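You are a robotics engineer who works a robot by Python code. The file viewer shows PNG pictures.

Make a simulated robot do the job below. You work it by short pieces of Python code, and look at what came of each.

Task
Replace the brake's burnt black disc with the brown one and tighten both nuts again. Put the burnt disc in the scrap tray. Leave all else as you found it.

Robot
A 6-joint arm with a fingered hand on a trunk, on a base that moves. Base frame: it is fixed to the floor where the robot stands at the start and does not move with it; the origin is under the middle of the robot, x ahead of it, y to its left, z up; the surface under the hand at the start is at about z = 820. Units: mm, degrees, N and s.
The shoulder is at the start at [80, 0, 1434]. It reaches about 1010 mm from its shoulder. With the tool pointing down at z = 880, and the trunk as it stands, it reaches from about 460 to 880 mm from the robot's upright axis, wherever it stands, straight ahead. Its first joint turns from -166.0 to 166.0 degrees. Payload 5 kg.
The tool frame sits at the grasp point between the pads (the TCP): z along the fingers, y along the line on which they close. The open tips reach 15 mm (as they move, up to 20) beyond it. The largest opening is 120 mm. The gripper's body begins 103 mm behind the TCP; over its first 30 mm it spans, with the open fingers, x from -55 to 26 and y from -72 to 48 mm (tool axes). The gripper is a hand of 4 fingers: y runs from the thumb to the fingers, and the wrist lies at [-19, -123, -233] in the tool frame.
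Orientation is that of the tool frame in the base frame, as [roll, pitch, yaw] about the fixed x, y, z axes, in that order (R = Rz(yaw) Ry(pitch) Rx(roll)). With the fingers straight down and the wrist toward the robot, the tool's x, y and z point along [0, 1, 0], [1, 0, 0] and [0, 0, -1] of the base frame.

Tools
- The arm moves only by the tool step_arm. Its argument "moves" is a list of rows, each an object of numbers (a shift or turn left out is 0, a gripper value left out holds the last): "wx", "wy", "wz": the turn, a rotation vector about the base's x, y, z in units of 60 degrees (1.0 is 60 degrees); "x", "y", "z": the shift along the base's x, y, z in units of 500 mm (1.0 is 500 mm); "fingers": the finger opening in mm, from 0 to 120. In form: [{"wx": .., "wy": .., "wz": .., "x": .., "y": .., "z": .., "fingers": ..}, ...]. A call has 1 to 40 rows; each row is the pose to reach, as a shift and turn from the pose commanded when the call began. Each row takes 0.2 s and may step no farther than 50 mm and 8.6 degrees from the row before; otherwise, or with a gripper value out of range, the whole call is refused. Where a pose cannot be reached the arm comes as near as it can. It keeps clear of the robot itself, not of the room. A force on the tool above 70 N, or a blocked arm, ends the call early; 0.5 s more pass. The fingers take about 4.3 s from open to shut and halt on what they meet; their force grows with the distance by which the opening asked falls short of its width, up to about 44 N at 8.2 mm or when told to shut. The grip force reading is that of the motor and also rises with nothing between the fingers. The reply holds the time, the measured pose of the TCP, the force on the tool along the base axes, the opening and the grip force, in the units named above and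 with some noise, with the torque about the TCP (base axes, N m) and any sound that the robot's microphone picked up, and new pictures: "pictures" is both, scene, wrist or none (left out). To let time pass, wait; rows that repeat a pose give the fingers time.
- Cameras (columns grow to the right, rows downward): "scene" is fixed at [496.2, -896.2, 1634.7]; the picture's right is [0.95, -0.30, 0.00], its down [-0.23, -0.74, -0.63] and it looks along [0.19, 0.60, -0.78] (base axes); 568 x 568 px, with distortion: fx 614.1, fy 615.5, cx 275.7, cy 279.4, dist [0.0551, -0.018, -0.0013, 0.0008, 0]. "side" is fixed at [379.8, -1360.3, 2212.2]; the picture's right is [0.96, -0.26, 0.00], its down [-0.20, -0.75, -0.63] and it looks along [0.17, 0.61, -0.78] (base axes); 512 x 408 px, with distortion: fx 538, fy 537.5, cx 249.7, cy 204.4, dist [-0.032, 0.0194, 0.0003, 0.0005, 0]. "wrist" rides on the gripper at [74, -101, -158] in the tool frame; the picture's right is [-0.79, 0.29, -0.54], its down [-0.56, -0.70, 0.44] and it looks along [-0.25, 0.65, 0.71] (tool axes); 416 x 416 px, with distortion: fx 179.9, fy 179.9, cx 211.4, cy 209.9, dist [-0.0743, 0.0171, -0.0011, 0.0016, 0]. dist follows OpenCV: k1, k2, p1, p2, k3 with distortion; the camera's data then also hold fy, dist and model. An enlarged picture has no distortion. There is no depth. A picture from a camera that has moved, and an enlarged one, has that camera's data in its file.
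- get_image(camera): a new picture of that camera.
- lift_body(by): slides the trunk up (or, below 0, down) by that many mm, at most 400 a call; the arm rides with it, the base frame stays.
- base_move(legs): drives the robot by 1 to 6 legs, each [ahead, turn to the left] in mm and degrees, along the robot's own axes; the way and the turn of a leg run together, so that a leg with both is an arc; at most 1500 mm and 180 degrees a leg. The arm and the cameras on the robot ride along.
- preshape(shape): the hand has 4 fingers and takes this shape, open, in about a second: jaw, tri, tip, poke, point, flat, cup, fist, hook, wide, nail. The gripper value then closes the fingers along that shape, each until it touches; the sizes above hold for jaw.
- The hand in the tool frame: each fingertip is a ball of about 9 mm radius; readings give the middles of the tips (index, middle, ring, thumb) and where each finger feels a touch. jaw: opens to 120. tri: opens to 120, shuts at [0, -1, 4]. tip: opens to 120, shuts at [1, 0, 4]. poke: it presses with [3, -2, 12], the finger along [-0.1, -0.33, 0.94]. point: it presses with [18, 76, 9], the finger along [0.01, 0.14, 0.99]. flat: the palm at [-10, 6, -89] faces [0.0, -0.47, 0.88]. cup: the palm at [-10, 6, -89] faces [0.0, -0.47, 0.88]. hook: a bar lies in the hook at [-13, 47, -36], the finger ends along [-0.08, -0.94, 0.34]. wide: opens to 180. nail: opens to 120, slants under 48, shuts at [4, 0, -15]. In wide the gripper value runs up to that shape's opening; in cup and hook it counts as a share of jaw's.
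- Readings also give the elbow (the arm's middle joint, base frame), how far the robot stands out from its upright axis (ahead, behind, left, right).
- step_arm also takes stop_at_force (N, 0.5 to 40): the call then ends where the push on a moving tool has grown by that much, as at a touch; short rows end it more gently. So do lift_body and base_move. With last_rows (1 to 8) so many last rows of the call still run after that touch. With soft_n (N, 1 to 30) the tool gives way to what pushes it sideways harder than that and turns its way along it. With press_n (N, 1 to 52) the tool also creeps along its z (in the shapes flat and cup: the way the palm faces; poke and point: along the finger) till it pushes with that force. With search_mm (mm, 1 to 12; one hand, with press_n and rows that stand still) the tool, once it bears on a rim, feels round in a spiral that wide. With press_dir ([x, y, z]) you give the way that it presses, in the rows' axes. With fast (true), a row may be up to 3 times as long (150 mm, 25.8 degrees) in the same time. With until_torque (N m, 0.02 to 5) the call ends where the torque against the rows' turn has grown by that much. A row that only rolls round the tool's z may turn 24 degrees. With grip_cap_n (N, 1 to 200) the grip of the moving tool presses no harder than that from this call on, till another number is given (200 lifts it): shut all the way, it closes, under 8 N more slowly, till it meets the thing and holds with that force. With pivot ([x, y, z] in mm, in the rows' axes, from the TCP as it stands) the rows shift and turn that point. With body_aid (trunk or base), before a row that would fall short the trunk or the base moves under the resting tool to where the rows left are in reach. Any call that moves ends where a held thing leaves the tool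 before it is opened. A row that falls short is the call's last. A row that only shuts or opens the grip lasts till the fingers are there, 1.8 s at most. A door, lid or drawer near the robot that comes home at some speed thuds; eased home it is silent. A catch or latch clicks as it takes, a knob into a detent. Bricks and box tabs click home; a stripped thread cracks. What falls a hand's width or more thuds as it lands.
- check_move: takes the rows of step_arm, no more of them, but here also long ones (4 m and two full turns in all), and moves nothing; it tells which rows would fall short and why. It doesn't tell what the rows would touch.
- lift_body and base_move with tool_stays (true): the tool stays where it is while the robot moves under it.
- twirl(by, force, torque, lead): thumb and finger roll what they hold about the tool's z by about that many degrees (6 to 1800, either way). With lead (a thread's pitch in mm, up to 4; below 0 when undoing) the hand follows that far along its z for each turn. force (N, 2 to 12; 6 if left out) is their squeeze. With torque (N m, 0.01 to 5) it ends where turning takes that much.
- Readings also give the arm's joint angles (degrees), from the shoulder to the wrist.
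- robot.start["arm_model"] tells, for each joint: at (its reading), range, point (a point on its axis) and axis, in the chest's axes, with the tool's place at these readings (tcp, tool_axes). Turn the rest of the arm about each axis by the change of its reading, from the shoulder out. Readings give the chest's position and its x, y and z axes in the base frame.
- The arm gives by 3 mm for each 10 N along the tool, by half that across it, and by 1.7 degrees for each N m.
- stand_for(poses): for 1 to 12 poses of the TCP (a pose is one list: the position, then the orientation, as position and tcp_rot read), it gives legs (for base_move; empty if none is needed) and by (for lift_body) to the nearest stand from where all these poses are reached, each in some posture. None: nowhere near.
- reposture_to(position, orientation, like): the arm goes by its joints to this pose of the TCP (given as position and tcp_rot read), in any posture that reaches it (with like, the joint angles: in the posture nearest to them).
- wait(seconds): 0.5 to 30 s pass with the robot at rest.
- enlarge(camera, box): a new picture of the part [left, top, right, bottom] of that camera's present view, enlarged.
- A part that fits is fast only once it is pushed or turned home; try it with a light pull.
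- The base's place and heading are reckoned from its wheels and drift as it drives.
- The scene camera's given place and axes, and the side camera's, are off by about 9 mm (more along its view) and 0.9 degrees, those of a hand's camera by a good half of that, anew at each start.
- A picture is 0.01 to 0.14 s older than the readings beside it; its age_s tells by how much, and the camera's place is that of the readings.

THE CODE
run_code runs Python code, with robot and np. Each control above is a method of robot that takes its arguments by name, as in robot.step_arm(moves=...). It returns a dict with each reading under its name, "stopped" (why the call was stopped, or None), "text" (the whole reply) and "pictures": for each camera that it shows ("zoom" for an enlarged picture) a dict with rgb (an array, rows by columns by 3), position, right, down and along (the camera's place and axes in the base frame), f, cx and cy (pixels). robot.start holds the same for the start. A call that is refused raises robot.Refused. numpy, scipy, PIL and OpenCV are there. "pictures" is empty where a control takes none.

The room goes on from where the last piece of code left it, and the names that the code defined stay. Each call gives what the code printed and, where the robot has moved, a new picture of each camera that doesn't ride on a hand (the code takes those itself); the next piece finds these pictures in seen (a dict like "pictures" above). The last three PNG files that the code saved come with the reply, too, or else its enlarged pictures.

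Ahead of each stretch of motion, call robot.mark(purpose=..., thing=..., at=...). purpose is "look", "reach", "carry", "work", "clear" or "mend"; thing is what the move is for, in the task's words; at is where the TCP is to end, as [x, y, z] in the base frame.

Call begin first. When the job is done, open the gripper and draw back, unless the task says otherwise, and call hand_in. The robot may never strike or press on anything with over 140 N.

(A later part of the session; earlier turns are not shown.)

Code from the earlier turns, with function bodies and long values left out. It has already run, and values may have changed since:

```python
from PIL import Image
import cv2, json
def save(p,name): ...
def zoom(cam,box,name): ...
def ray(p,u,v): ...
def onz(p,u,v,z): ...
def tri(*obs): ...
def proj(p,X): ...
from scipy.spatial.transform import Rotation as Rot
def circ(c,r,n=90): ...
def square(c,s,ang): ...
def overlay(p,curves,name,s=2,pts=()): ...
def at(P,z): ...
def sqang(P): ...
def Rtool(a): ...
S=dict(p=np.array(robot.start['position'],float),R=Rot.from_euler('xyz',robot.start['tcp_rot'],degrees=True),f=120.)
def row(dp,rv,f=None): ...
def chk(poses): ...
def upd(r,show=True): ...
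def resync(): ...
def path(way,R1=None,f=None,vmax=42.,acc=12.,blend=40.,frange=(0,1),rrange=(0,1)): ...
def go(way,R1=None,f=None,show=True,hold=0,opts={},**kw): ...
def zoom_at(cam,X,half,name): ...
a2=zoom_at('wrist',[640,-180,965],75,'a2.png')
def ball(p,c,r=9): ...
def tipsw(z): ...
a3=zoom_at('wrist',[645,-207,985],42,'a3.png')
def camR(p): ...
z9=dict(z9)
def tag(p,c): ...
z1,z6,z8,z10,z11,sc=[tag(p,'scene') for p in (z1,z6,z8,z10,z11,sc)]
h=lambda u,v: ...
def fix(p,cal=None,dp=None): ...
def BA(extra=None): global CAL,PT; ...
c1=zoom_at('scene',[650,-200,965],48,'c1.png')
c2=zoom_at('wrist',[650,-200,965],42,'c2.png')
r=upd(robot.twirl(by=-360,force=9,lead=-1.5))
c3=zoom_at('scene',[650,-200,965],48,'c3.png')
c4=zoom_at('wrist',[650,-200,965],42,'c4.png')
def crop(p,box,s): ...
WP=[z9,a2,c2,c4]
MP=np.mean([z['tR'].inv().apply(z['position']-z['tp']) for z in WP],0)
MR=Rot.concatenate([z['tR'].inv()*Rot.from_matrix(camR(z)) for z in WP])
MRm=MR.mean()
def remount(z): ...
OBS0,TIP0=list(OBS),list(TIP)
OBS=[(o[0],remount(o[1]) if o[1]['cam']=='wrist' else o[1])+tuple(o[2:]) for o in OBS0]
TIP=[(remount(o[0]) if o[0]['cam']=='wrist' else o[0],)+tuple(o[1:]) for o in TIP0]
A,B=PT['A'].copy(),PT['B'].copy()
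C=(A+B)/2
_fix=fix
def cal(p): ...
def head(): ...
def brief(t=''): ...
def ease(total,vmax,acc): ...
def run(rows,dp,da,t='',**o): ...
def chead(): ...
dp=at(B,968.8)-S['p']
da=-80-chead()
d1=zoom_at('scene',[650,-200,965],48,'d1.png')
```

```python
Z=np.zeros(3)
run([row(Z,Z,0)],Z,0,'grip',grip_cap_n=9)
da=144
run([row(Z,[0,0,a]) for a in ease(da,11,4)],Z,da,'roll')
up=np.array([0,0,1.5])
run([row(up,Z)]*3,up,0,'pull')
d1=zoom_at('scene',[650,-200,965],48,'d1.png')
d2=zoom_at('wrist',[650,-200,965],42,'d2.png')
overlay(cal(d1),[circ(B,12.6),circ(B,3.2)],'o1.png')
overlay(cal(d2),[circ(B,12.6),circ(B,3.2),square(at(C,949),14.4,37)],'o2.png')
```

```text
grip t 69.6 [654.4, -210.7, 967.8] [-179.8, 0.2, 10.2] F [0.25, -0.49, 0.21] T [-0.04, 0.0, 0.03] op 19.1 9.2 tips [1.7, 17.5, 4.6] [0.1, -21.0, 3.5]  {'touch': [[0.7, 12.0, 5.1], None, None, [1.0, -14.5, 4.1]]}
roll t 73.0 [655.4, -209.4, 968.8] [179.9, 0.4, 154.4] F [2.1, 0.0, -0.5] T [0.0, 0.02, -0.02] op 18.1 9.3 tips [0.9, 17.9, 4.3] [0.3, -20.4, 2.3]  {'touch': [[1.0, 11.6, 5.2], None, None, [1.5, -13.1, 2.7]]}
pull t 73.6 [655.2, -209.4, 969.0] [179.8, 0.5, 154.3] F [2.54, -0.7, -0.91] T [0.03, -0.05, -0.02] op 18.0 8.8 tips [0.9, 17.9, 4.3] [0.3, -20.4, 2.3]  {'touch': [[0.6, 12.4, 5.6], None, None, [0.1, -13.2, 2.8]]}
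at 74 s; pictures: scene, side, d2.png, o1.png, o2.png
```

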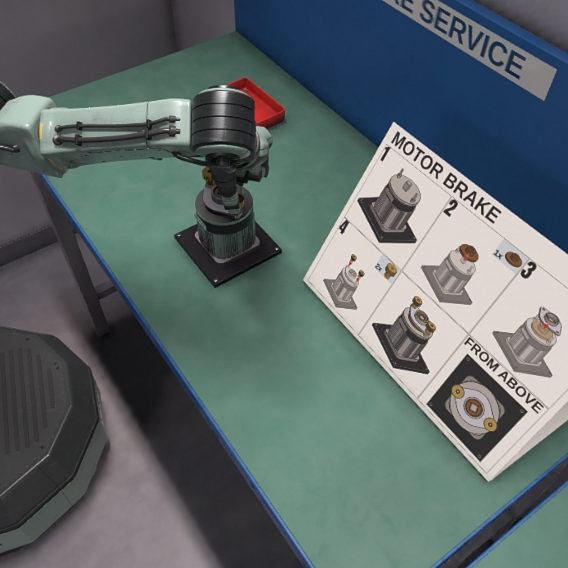

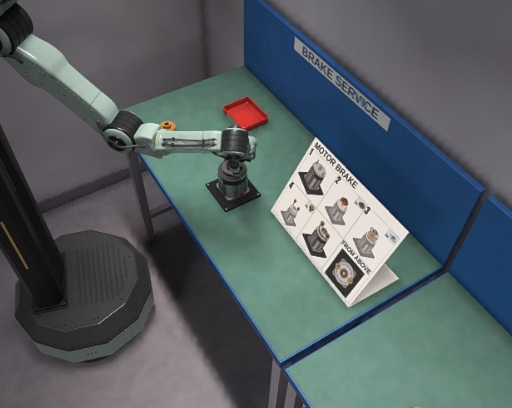

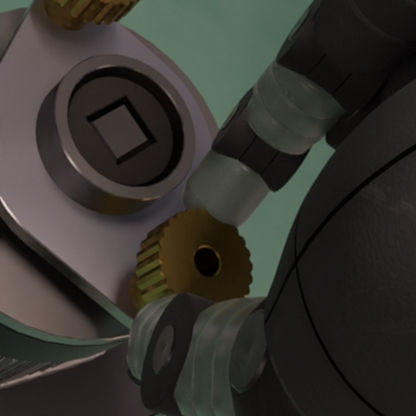

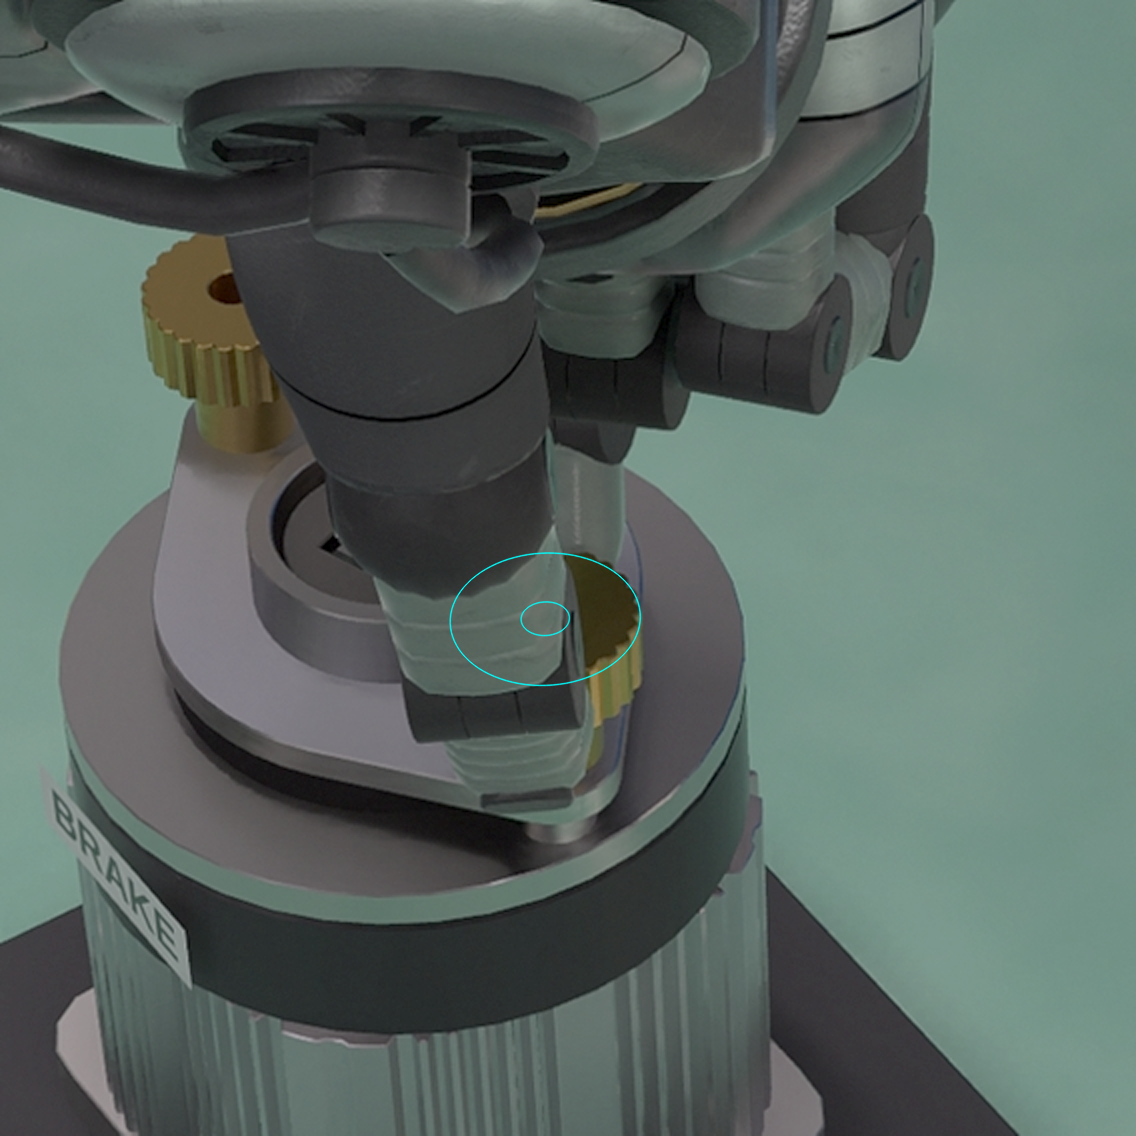

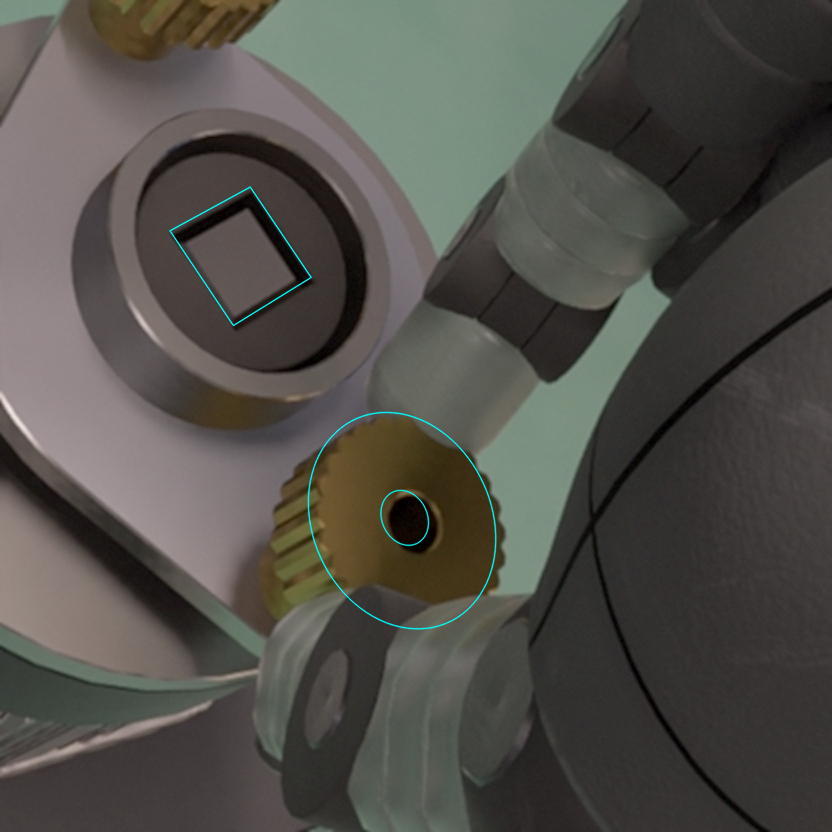

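```python
def windback(P,z,a,op=34,t='back'):
    dp=at(P,z)-S['p']; da=a-chead()
    rows=[row(Z,Z,op),row(dp,Z)]+[row(dp,[0,0,x]) for x in ease(da,16,6)]
    return run(rows,dp,da,t)
def undo(da=144,pull=3,grip=9):
    run([row(Z,Z,0)],Z,0,'grip',grip_cap_n=grip)
    z0=S['pm'][2]
    r=run([row(Z,[0,0,a]) for a in ease(da,11,4)],Z,da,'roll',press_n=pull,press_dir=[0,0,1])
    return r,S['pm'][2]-z0
windback(B,968.8,-80)
r,dz=undo(); print(dz); print(r['text'])
d2=zoom_at('wrist',[650,-200,965],42,'d2.png')
overlay(cal(d2),[circ(B,12.6),circ(B,3.2),square(at(C,949),14.4,37)],'o2.png')
```

```text
back t 77.6 [655.1, -209.4, 969.0] [-179.6, 0.1, 10.1] F [1.0, -0.7, 0.5] T [-0.02, 0.01, 0.0] op 34.2 0.0 tips [0.4, 26.8, 4.7] [-0.8, -27.7, 4.5]  {}
grip t 79.2 [655.1, -210.3, 969.0] [-179.8, 0.2, 10.3] F [0.19, -0.85, 0.2] T [-0.03, -0.03, 0.02] op 22.3 9.0 tips [1.9, 19.1, 4.8] [0.0, -20.3, 3.8]  {'touch': [[2.2, 12.4, 4.6], None, None, [0.3, -13.0, 2.5]]}
roll t 82.6 [655.8, -211.5, 968.0] [179.9, 0.2, 154.4] F [0.9, -0.8, -1.4] T [-0.01, -0.03, -0.02] op 21.8 8.4 tips [1.9, 19.1, 4.8] [0.0, -20.3, 3.8]  {'touch': [[2.0, 11.2, 5.0], None, None, [0.4, -13.6, 3.0]]}
-1.0
time: 82.6
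position: [655.8, -211.5, 968.0]
tcp_rot: [179.9, 0.2, 154.4]
force: [0.9, -0.8, -1.4]
torque: [-0.01, -0.03, -0.02]
opening: 21.8
grip_force: 8.4
shape: tip
fingertips: [[1.9, 19.1, 4.8], [-11.1, -3.0, -69.8], [-33.3, -5.2, -77.1], [0.0, -20.3, 3.8]]
touch: [[2.0, 11.2, 5.0], -, -, [0.4, -13.6, 3.0]]
joint angles: [31.4, 40.2, 0.0, 65.5, 38.6, -105.6, -85.2]
elbow: [328.7, -150.0, 1147.5]
joints allow a turn about the tool's z of: [180.0, -50.0]
trunk travel left (down, up): [-713.0, 127.0]
robot x, y, heading: [-1.4, -3.7, -0.3]
stands out: [723.0, 296.0, 338.0, 393.0]
chest position: [1.5, -0.9, 1433.6]
chest axes: [[1.0, 0.0, -0.0008], [0.0, 1.0, 0.0003], [0.0008, -0.0003, 1.0]]
at 83 s; pictures: scene, side, d2.png, o2.png
```

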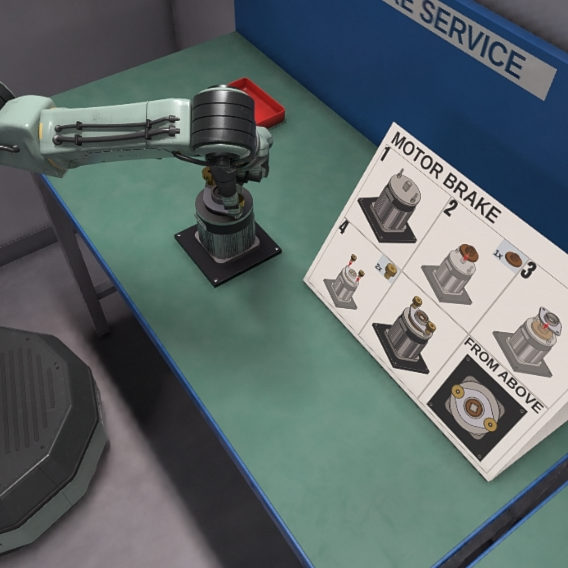

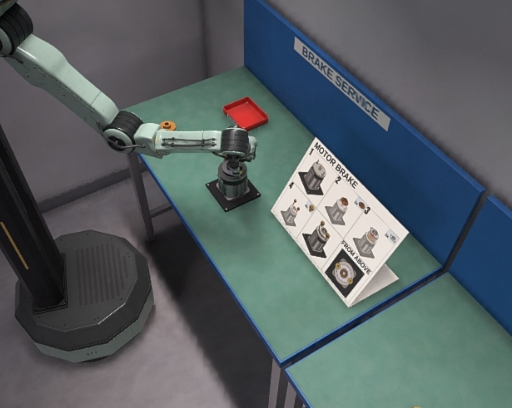

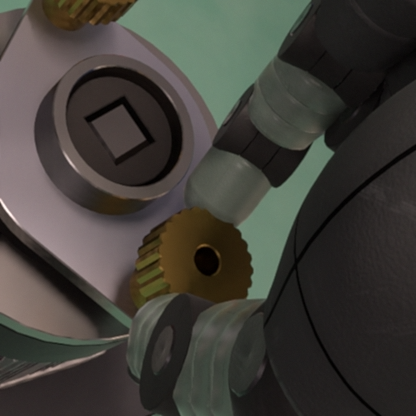

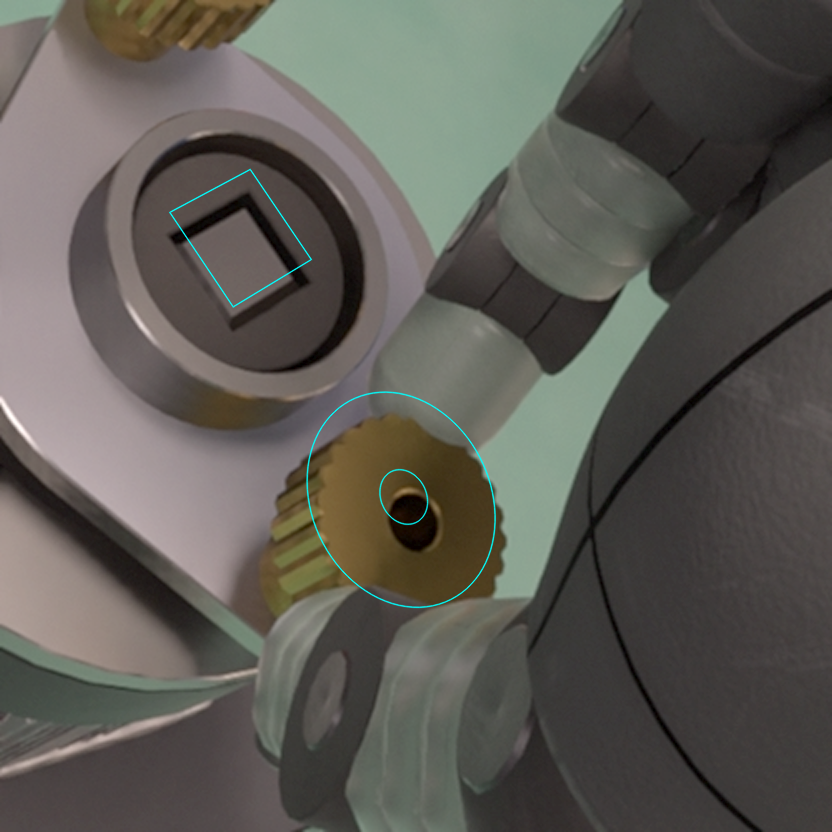

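```python
def windback(P,z,a,op=34,t='back'):
    run([row(Z,Z,op)],Z,0,'open'); S['p'][2]=S['pm'][2]
    dp=at(P,z)-S['p']; da=a-chead()
    es=ease(da,16,6)
    rows=[row(dp,[0,0,x]) for x in es]
    return run(rows,dp,da,t)
def undo(da=144,pull=3,grip=9):
    run([row(Z,Z,0)],Z,0,'grip',grip_cap_n=grip)
    z0=S['pm'][2]
    rows=[row(Z,[0,0,a]) for a in ease(da,11,4)]
    r=run(rows+[rows[-1]]*2,Z,da,'roll',press_n=pull,press_dir=[0,0,1])
    return r,S['pm'][2]-z0
turnsB=1+0.8
for i in range(4):
    r=windback(B,max(968.0,965.5+turnsB),-80)
    if r['stopped']: break
    r,dz=undo(); turnsB+=0.4; print('   turns',turnsB,'dz',dz)
    if r['stopped'] or dz>2.5 or r.get('mean force',r['force'])[2]>-1.2: break
d1=zoom_at('scene',[650,-200,965],48,'d1.png')
d2=zoom_at('wrist',[650,-200,965],42,'d2.png')
overlay(cal(d1),[circ(B+[0,0,turnsB],12.6),circ(B+[0,0,turnsB],3.2)],'o1.png')
overlay(cal(d2),[circ(B+[0,0,turnsB],12.6),circ(B+[0,0,turnsB],3.2),square(at(C,949),14.4,37)],'o2.png')
```

```text
open t 84.1 [655.1, -209.0, 969.9] [180.0, 0.2, 154.4] F [0.58, -0.25, -1.26] T [-0.01, -0.01, -0.02] op 33.9 0.0 tips [0.1, 26.2, 4.5] [-0.3, -27.3, 3.4]  {}
back t 86.7 [654.3, -210.4, 968.8] [180.0, 0.1, 10.0] F [-0.2, 0.6, -0.9] T [-0.02, -0.02, 0.0] op 34.3 0.1 tips [0.6, 25.7, 5.3] [-0.3, -27.3, 3.4]  {}
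grip t 88.2 [655.4, -210.9, 968.8] [180.0, 0.3, 10.2] F [0.21, -0.53, 0.17] T [-0.01, 0.0, -0.01] op 19.4 8.6 tips [1.2, 17.5, 5.1] [0.3, -21.6, 3.5]  {'touch': [[2.5, 12.3, 4.6], None, None, [-0.9, -14.1, 2.6]]}
roll t 91.8 [654.0, -210.3, 971.3] [-179.9, 0.4, 154.4] F [1.28, 1.17, -3.51] T [0.02, -0.02, -0.01] op 19.7 9.4 tips [1.2, 17.5, 5.1] [0.3, -21.6, 3.5]  {'touch': [[0.6, 12.0, 4.6], None, None, [-1.2, -13.6, 2.2]]}
   turns 2.2 dz 2.5
open t 93.9 [654.8, -209.5, 971.1] [-179.7, 0.3, 154.2] F [0.43, 0.21, -0.85] T [-0.01, -0.04, 0.02] op 35.7 0.2 tips [0.0, 27.3, 5.6] [0.0, -27.0, 3.2]  {}
back t 96.6 [654.9, -210.2, 968.7] [179.9, 0.2, 10.2] F [-0.4, 0.4, -0.2] T [0.01, 0.0, 0.02] op 35.7 0.1 tips [0.0, 27.3, 5.6] [0.0, -27.0, 3.2]  {}
grip t 98.1 [654.7, -210.7, 968.8] [179.9, 0.4, 10.4] F [0.09, -0.22, 0.29] T [-0.04, 0.01, -0.03] op 21.4 8.7 tips [2.0, 19.0, 5.2] [-0.1, -21.1, 3.2]  {'touch': [[1.2, 11.9, 5.4], None, None, [-1.0, -12.5, 3.3]]}
roll t 101.7 [656.1, -209.6, 970.2] [-179.9, 0.2, 154.5] F [0.02, 2.04, -3.22] T [0.03, -0.05, -0.02] op 21.1 9.0 tips [1.5, 18.3, 5.4] [-0.1, -21.1, 3.2]  {'touch': [[-0.1, 11.8, 4.7], None, None, [-0.8, -12.9, 2.8]]}
   turns 2.6 dz 1.400000000000091
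open t 103.2 [654.9, -210.6, 971.4] [-179.7, 0.1, 154.3] F [0.0, 0.86, -1.08] T [-0.02, 0.03, 0.01] op 35.2 0.0 tips [-0.2, 27.2, 4.3] [0.0, -27.3, 3.2]  {}
back t 106.0 [653.2, -210.3, 968.4] [-180.0, 0.1, 10.1] F [-0.4, 1.0, 0.5] T [0.02, -0.03, 0.01] op 34.7 0.0 tips [0.7, 26.3, 5.2] [0.0, -27.3, 3.2]  {}
grip t 107.5 [654.6, -210.4, 968.3] [179.9, 0.1, 10.3] F [0.31, -0.87, 0.16] T [-0.06, 0.04, 0.03] op 19.8 8.9 tips [2.8, 17.6, 5.1] [0.1, -21.9, 2.7]  {'touch': [[1.5, 12.3, 4.8], None, None, [1.7, -13.2, 2.7]]}
roll t 111.1 [654.5, -210.2, 969.2] [180.0, 0.6, 154.6] F [2.3, 0.66, -2.6] T [0.0, 0.0, -0.08] op 19.8 9.6 tips [2.8, 17.6, 5.1] [0.1, -21.9, 2.7]  {'touch': [[1.0, 12.0, 4.5], None, None, [2.3, -12.7, 3.4]]}
   turns 3.0 dz 0.900000000000091
open t 112.5 [654.4, -209.0, 970.8] [-179.8, 0.5, 154.1] F [0.89, 0.19, -0.92] T [-0.02, 0.01, -0.03] op 35.8 0.1 tips [-0.2, 27.3, 4.8] [-0.5, -27.2, 2.3]  {}
back t 115.1 [655.5, -209.6, 968.7] [-179.7, -0.1, 9.9] F [-0.8, 0.1, 0.3] T [-0.03, -0.02, -0.03] op 35.1 0.0 tips [1.1, 25.2, 4.8] [-0.5, -27.2, 2.3]  {}
grip t 116.6 [655.4, -209.8, 968.5] [-179.8, 0.2, 10.1] F [0.01, -0.13, -0.04] T [-0.04, 0.04, 0.02] op 21.7 9.0 tips [1.1, 18.0, 5.6] [0.1, -20.0, 3.0]  {'touch': [[1.3, 12.4, 5.2], None, None, [1.2, -12.4, 3.0]]}
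roll t 120.2 [654.7, -208.8, 969.5] [179.9, 0.0, 154.3] F [1.63, -0.59, -3.37] T [0.04, -0.05, -0.03] op 22.6 9.5 tips [2.7, 18.8, 4.8] [0.1, -20.0, 3.0]  {'touch': [[1.6, 11.9, 5.4], None, None, [-0.4, -12.2, 3.3]]}
   turns 3.4 dz 1.0
at 120 s; pictures: scene, side, d2.png, o1.png, o2.png
```

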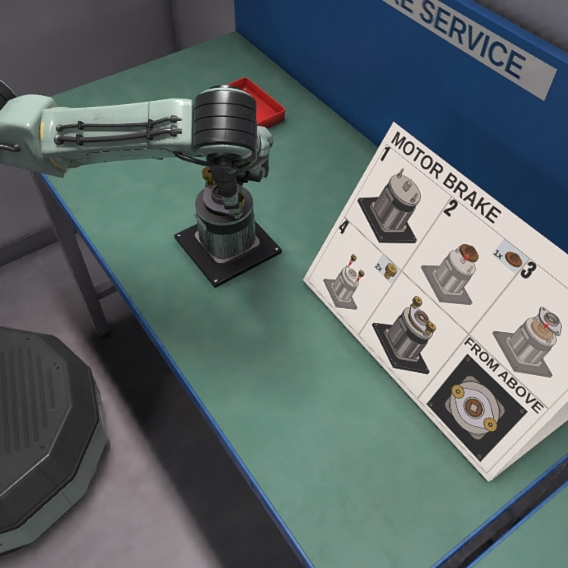

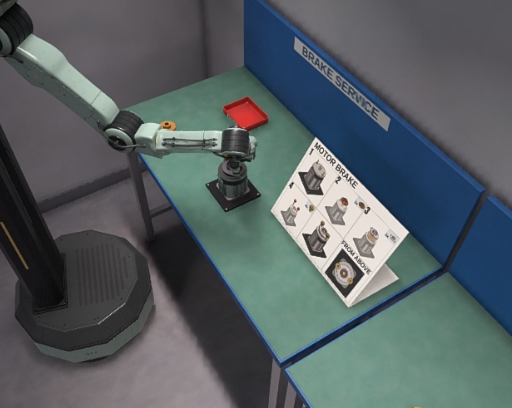

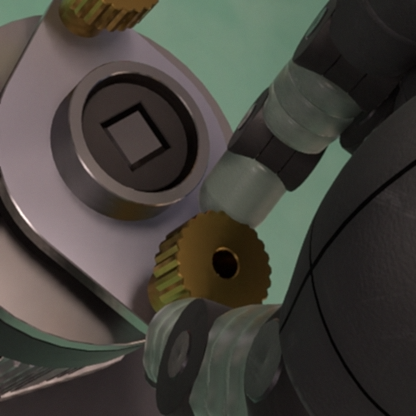

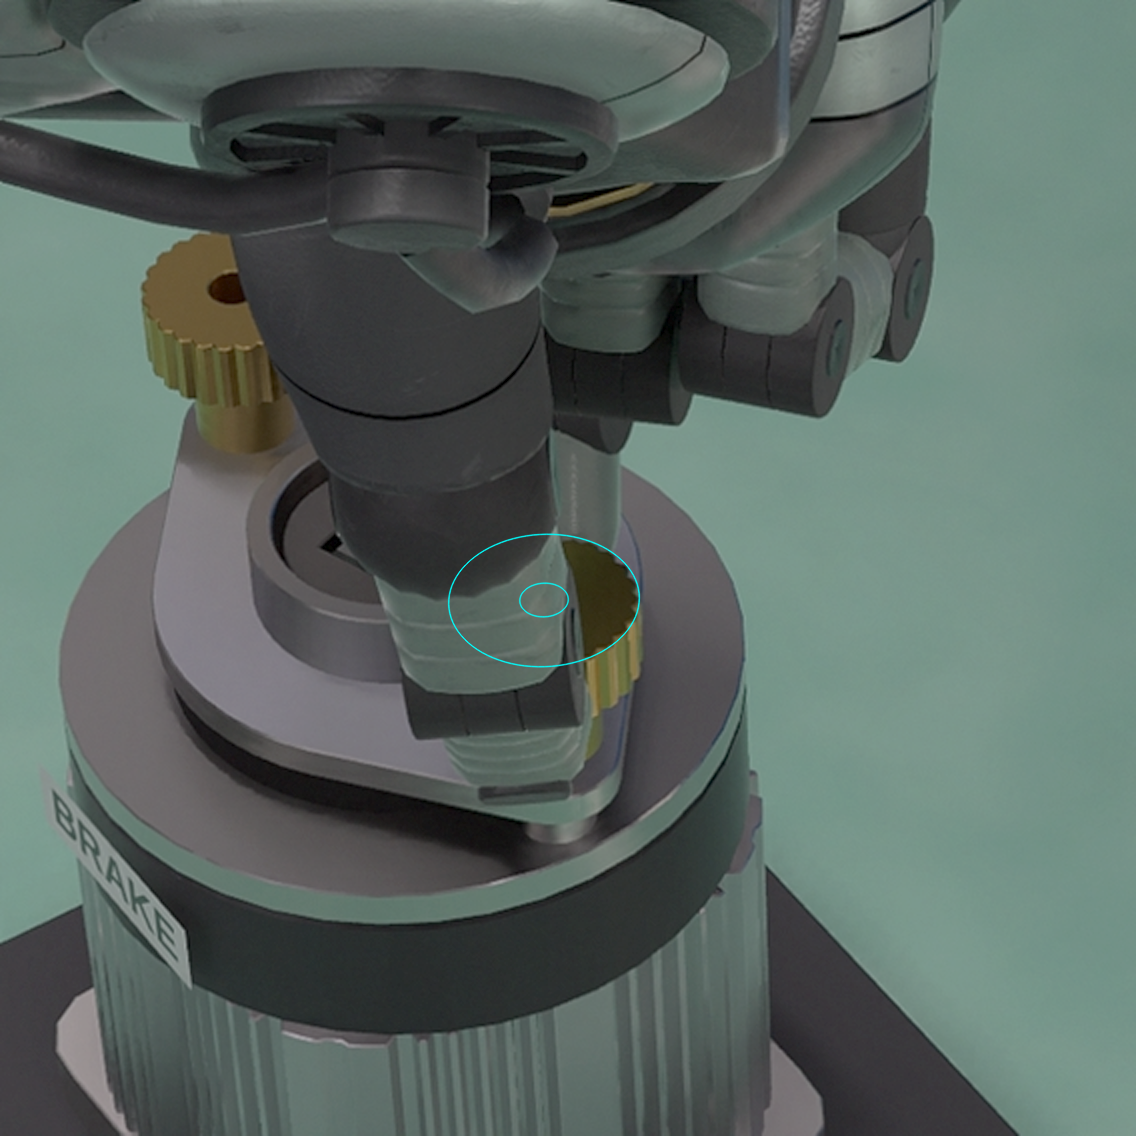

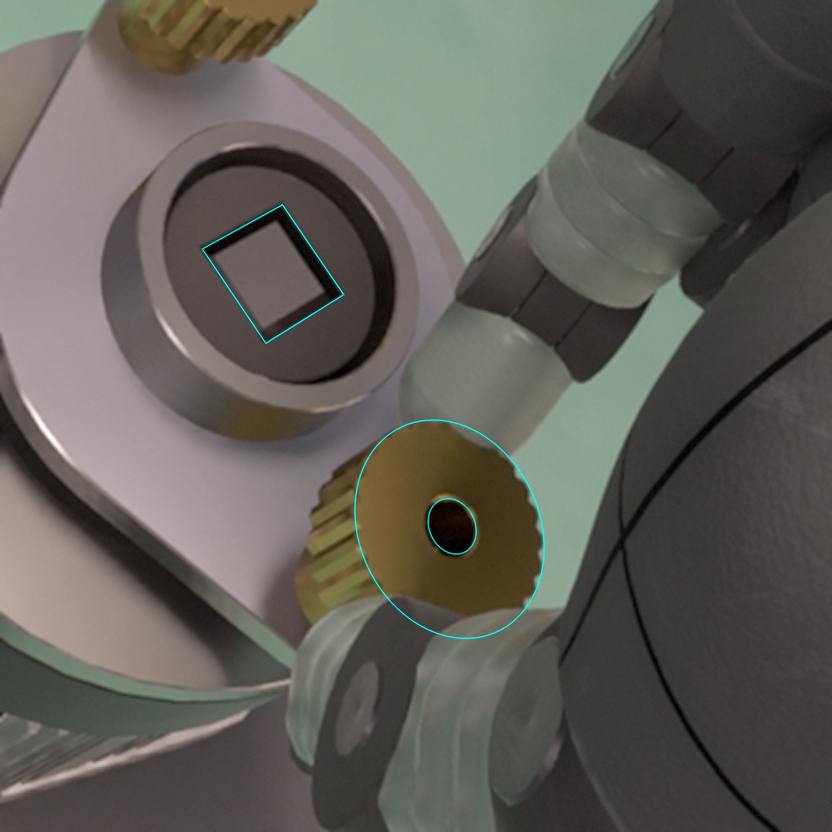

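```python
def undo_loop(P,turns,n,a0=-80):
    for i in range(n):
        r=windback(P,max(968.0,965.0+turns),a0)
        if r['stopped']: break
        r,dz=undo(); turns+=0.4; print('   turns',round(turns,2),'dz',round(dz,1))
        if r['stopped'] or dz>3.5 or r.get('mean force',r['force'])[2]>-1.6: break
    return turns
def look_nut(P,rise):
    d1=zoom_at('scene',at(P,965),48,'d1.png'); d2=zoom_at('wrist',at(P,960),42,'d2.png')
    overlay(cal(d1),[circ(P+[0,0,rise],12.6),circ(P+[0,0,rise],3.2)],'o1.png')
    overlay(cal(d2),[circ(P+[0,0,rise],12.6),circ(P+[0,0,rise],3.2),square(at(C,949),14.4,37)],'o2.png')
    return d1,d2
turnsB=undo_loop(B,turnsB,7)
d1,d2=look_nut(B,turnsB)
```

```text
open t 121.9 [655.5, -210.3, 971.2] [179.9, 0.0, 154.2] F [0.4, -0.21, -1.09] T [0.0, 0.0, 0.02] op 33.3 0.0 tips [0.8, 26.7, 5.1] [0.2, -26.8, 3.0]  {}
back t 124.6 [655.4, -209.3, 967.9] [180.0, 0.3, 10.2] F [0.2, -0.3, 0.2] T [-0.03, 0.0, 0.05] op 33.5 0.1 tips [0.8, 26.7, 5.1] [0.2, -26.8, 3.0]  {}
grip t 126.1 [654.2, -210.0, 968.1] [179.9, 0.4, 10.3] F [-0.02, -0.67, 0.26] T [0.03, 0.01, 0.01] op 19.5 9.0 tips [1.2, 17.7, 5.1] [-0.5, -21.4, 3.3]  {'touch': [[2.5, 12.9, 5.5], None, None, [-0.2, -13.2, 2.8]]}
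roll t 129.7 [655.7, -210.6, 968.6] [179.8, 0.3, 154.6] F [3.19, 1.12, -3.46] T [0.03, -0.02, 0.0] op 19.2 9.0 tips [1.2, 17.7, 5.1] [-0.1, -20.0, 2.8]  {'touch': [[1.7, 12.1, 4.6], None, None, [-1.2, -13.2, 2.4]]}
   turns 3.8 dz 0.5
open t 131.8 [654.8, -209.3, 969.1] [179.8, 0.3, 154.6] F [0.78, 0.02, -0.52] T [-0.03, 0.01, 0.02] op 35.8 0.1 tips [0.1, 26.5, 5.1] [0.5, -26.3, 3.4]  {}
back t 134.6 [654.7, -209.8, 969.4] [179.9, 0.2, 10.1] F [0.1, 0.6, 0.2] T [0.0, 0.04, 0.02] op 35.6 0.0 tips [0.2, 25.7, 4.2] [0.5, -26.3, 3.4]  {}
grip t 136.1 [654.7, -209.8, 969.0] [179.9, 0.2, 10.2] F [0.14, -0.23, -0.07] T [0.0, 0.0, -0.03] op 22.4 8.7 tips [1.9, 18.6, 5.3] [0.9, -20.5, 3.1]  {'touch': [[2.2, 11.8, 5.0], None, None, [-1.2, -13.3, 3.3]]}
roll t 139.8 [654.7, -210.6, 979.0] [180.0, 0.1, 154.0] F [-0.28, -0.05, -0.68] T [-0.04, 0.0, -0.01] op 21.9 8.7 tips [1.9, 18.6, 5.3] [-0.1, -20.4, 3.6]  {'touch': [[2.0, 13.0, 4.8], None, None, [-0.9, -11.4, 2.5]]}
   turns 4.2 dz 10.0
at 140 s; pictures: scene, side, d2.png, o1.png, o2.png
```

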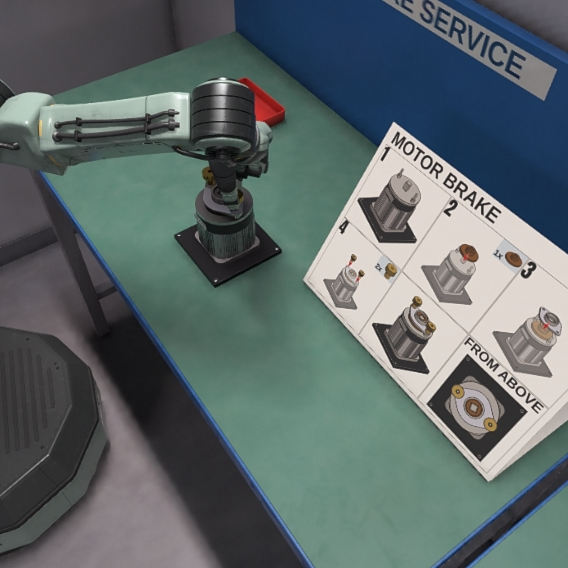

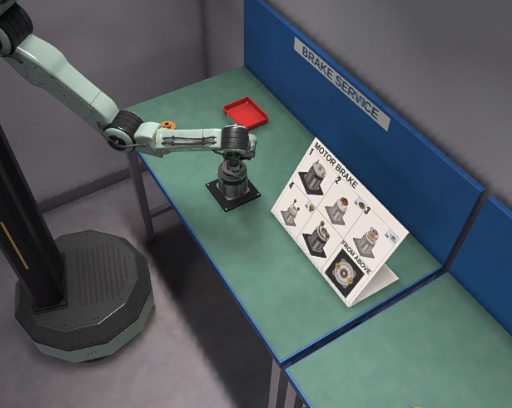

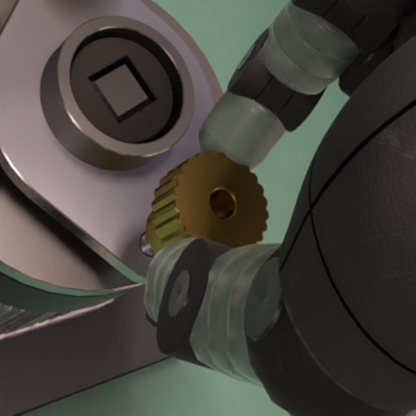

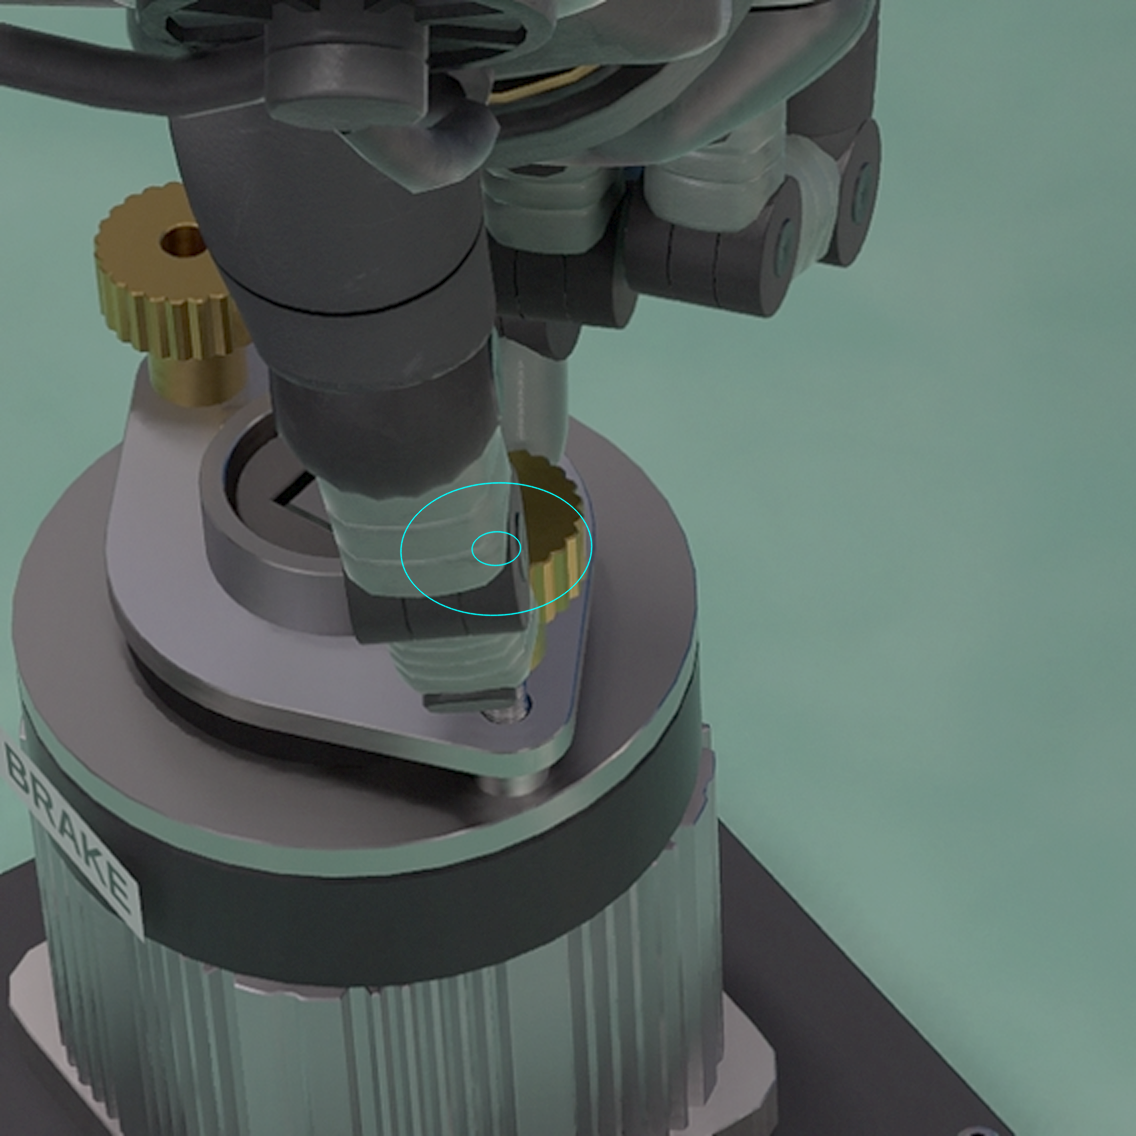

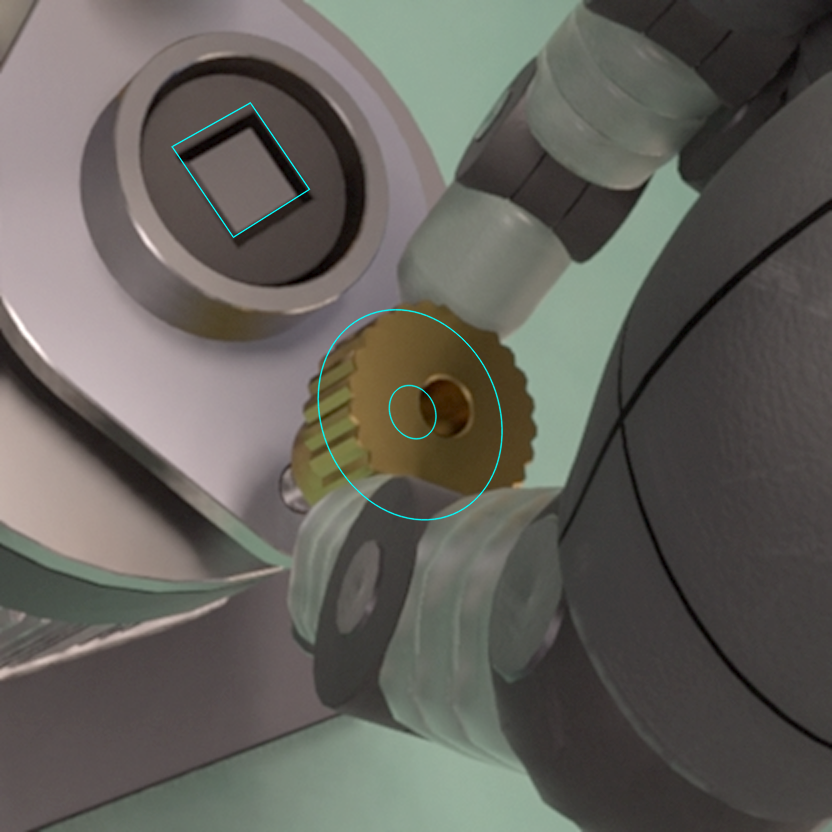

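```python
S['p'][2]=S['pm'][2]
PB=np.array([610.,-325,820]); PA=np.array([632.,-395,820])
robot.mark(purpose='carry',thing='near nut',at=[610,-325,848])
go([at(S['p'],1010),[612,-320,1000],at(PB,860)],Rtool(17.5),vmax=24,acc=5,blend=30,rrange=(0.1,0.85),hold=1)
e1=zoom_at('scene',at(PB,850),48,'e1.png'); e2=zoom_at('wrist',at(PB,850),36,'e2.png')
e3=zoom_at('scene',at(C,950),48,'e3.png')
```

```text
time: 143.4
position: [609.6, -324.9, 859.4]
tcp_rot: [-179.6, 0.3, 107.9]
force: [-0.3, 0.2, -0.8]
torque: [-0.02, 0.0, 0.02]
opening: 20.6
grip_force: 8.8
shape: tip
fingertips: [[1.1, 17.8, 4.8], [-11.0, -3.5, -69.1], [-33.0, -5.4, -78.4], [1.3, -22.0, 3.3]]
touch: [[1.7, 11.4, 4.8], -, -, [-0.6, -13.0, 2.3]]
joints allow a turn about the tool's z of: [160.0, -50.0]
at 143 s; pictures: scene, side, e1.png, e2.png, e3.png
```

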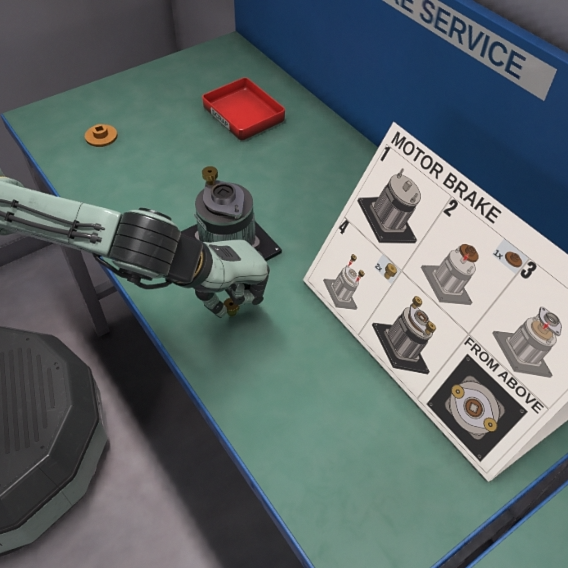

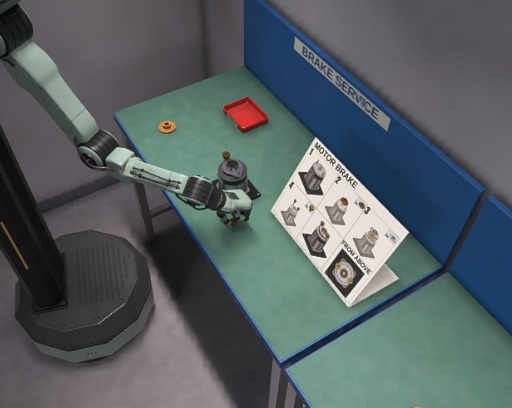

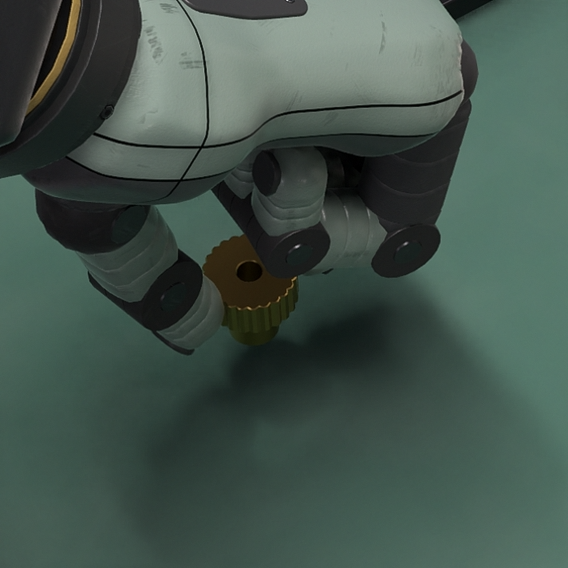

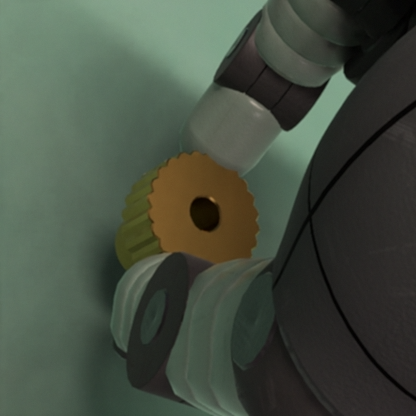

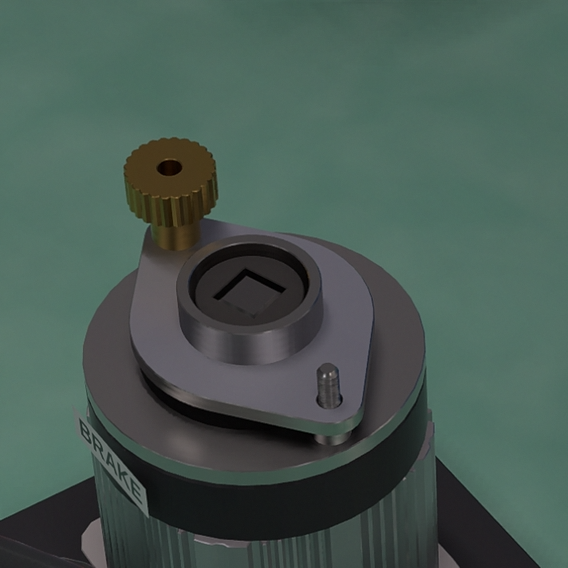

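```python
def nutmodel(T,R=None):
    cs=[circ([0,0,0],12.6),circ([0,0,0],3.2),circ([0,0,-10.3],12.6),circ([0,0,-25.5],6.4)]
    return [T+(c if R is None else R.apply(c)) for c in cs]
T,e=tri((cal(e1),249.5,271),(cal(e2),205,213.5)); print(T,e,S['Rm'].inv().apply(T-S['pm']))
overlay(cal(e1),nutmodel(T),'o1.png'); overlay(cal(e2),nutmodel(T),'o2.png')
overlay(cal(e3),nutmodel(A)+[circ(at(B,940),3.6),circ(at(B,953),3),circ(at(B,955),1.5),circ(at(C,952.5),19.8),circ(at(C,940),19.8)],'o3.png')
```

```text
[ 608.66 -324.93  857.87] [0.5, 0.5] [ 0.27 -0.89  1.53]
at 143 s; pictures: o1.png, o2.png, o3.png
```

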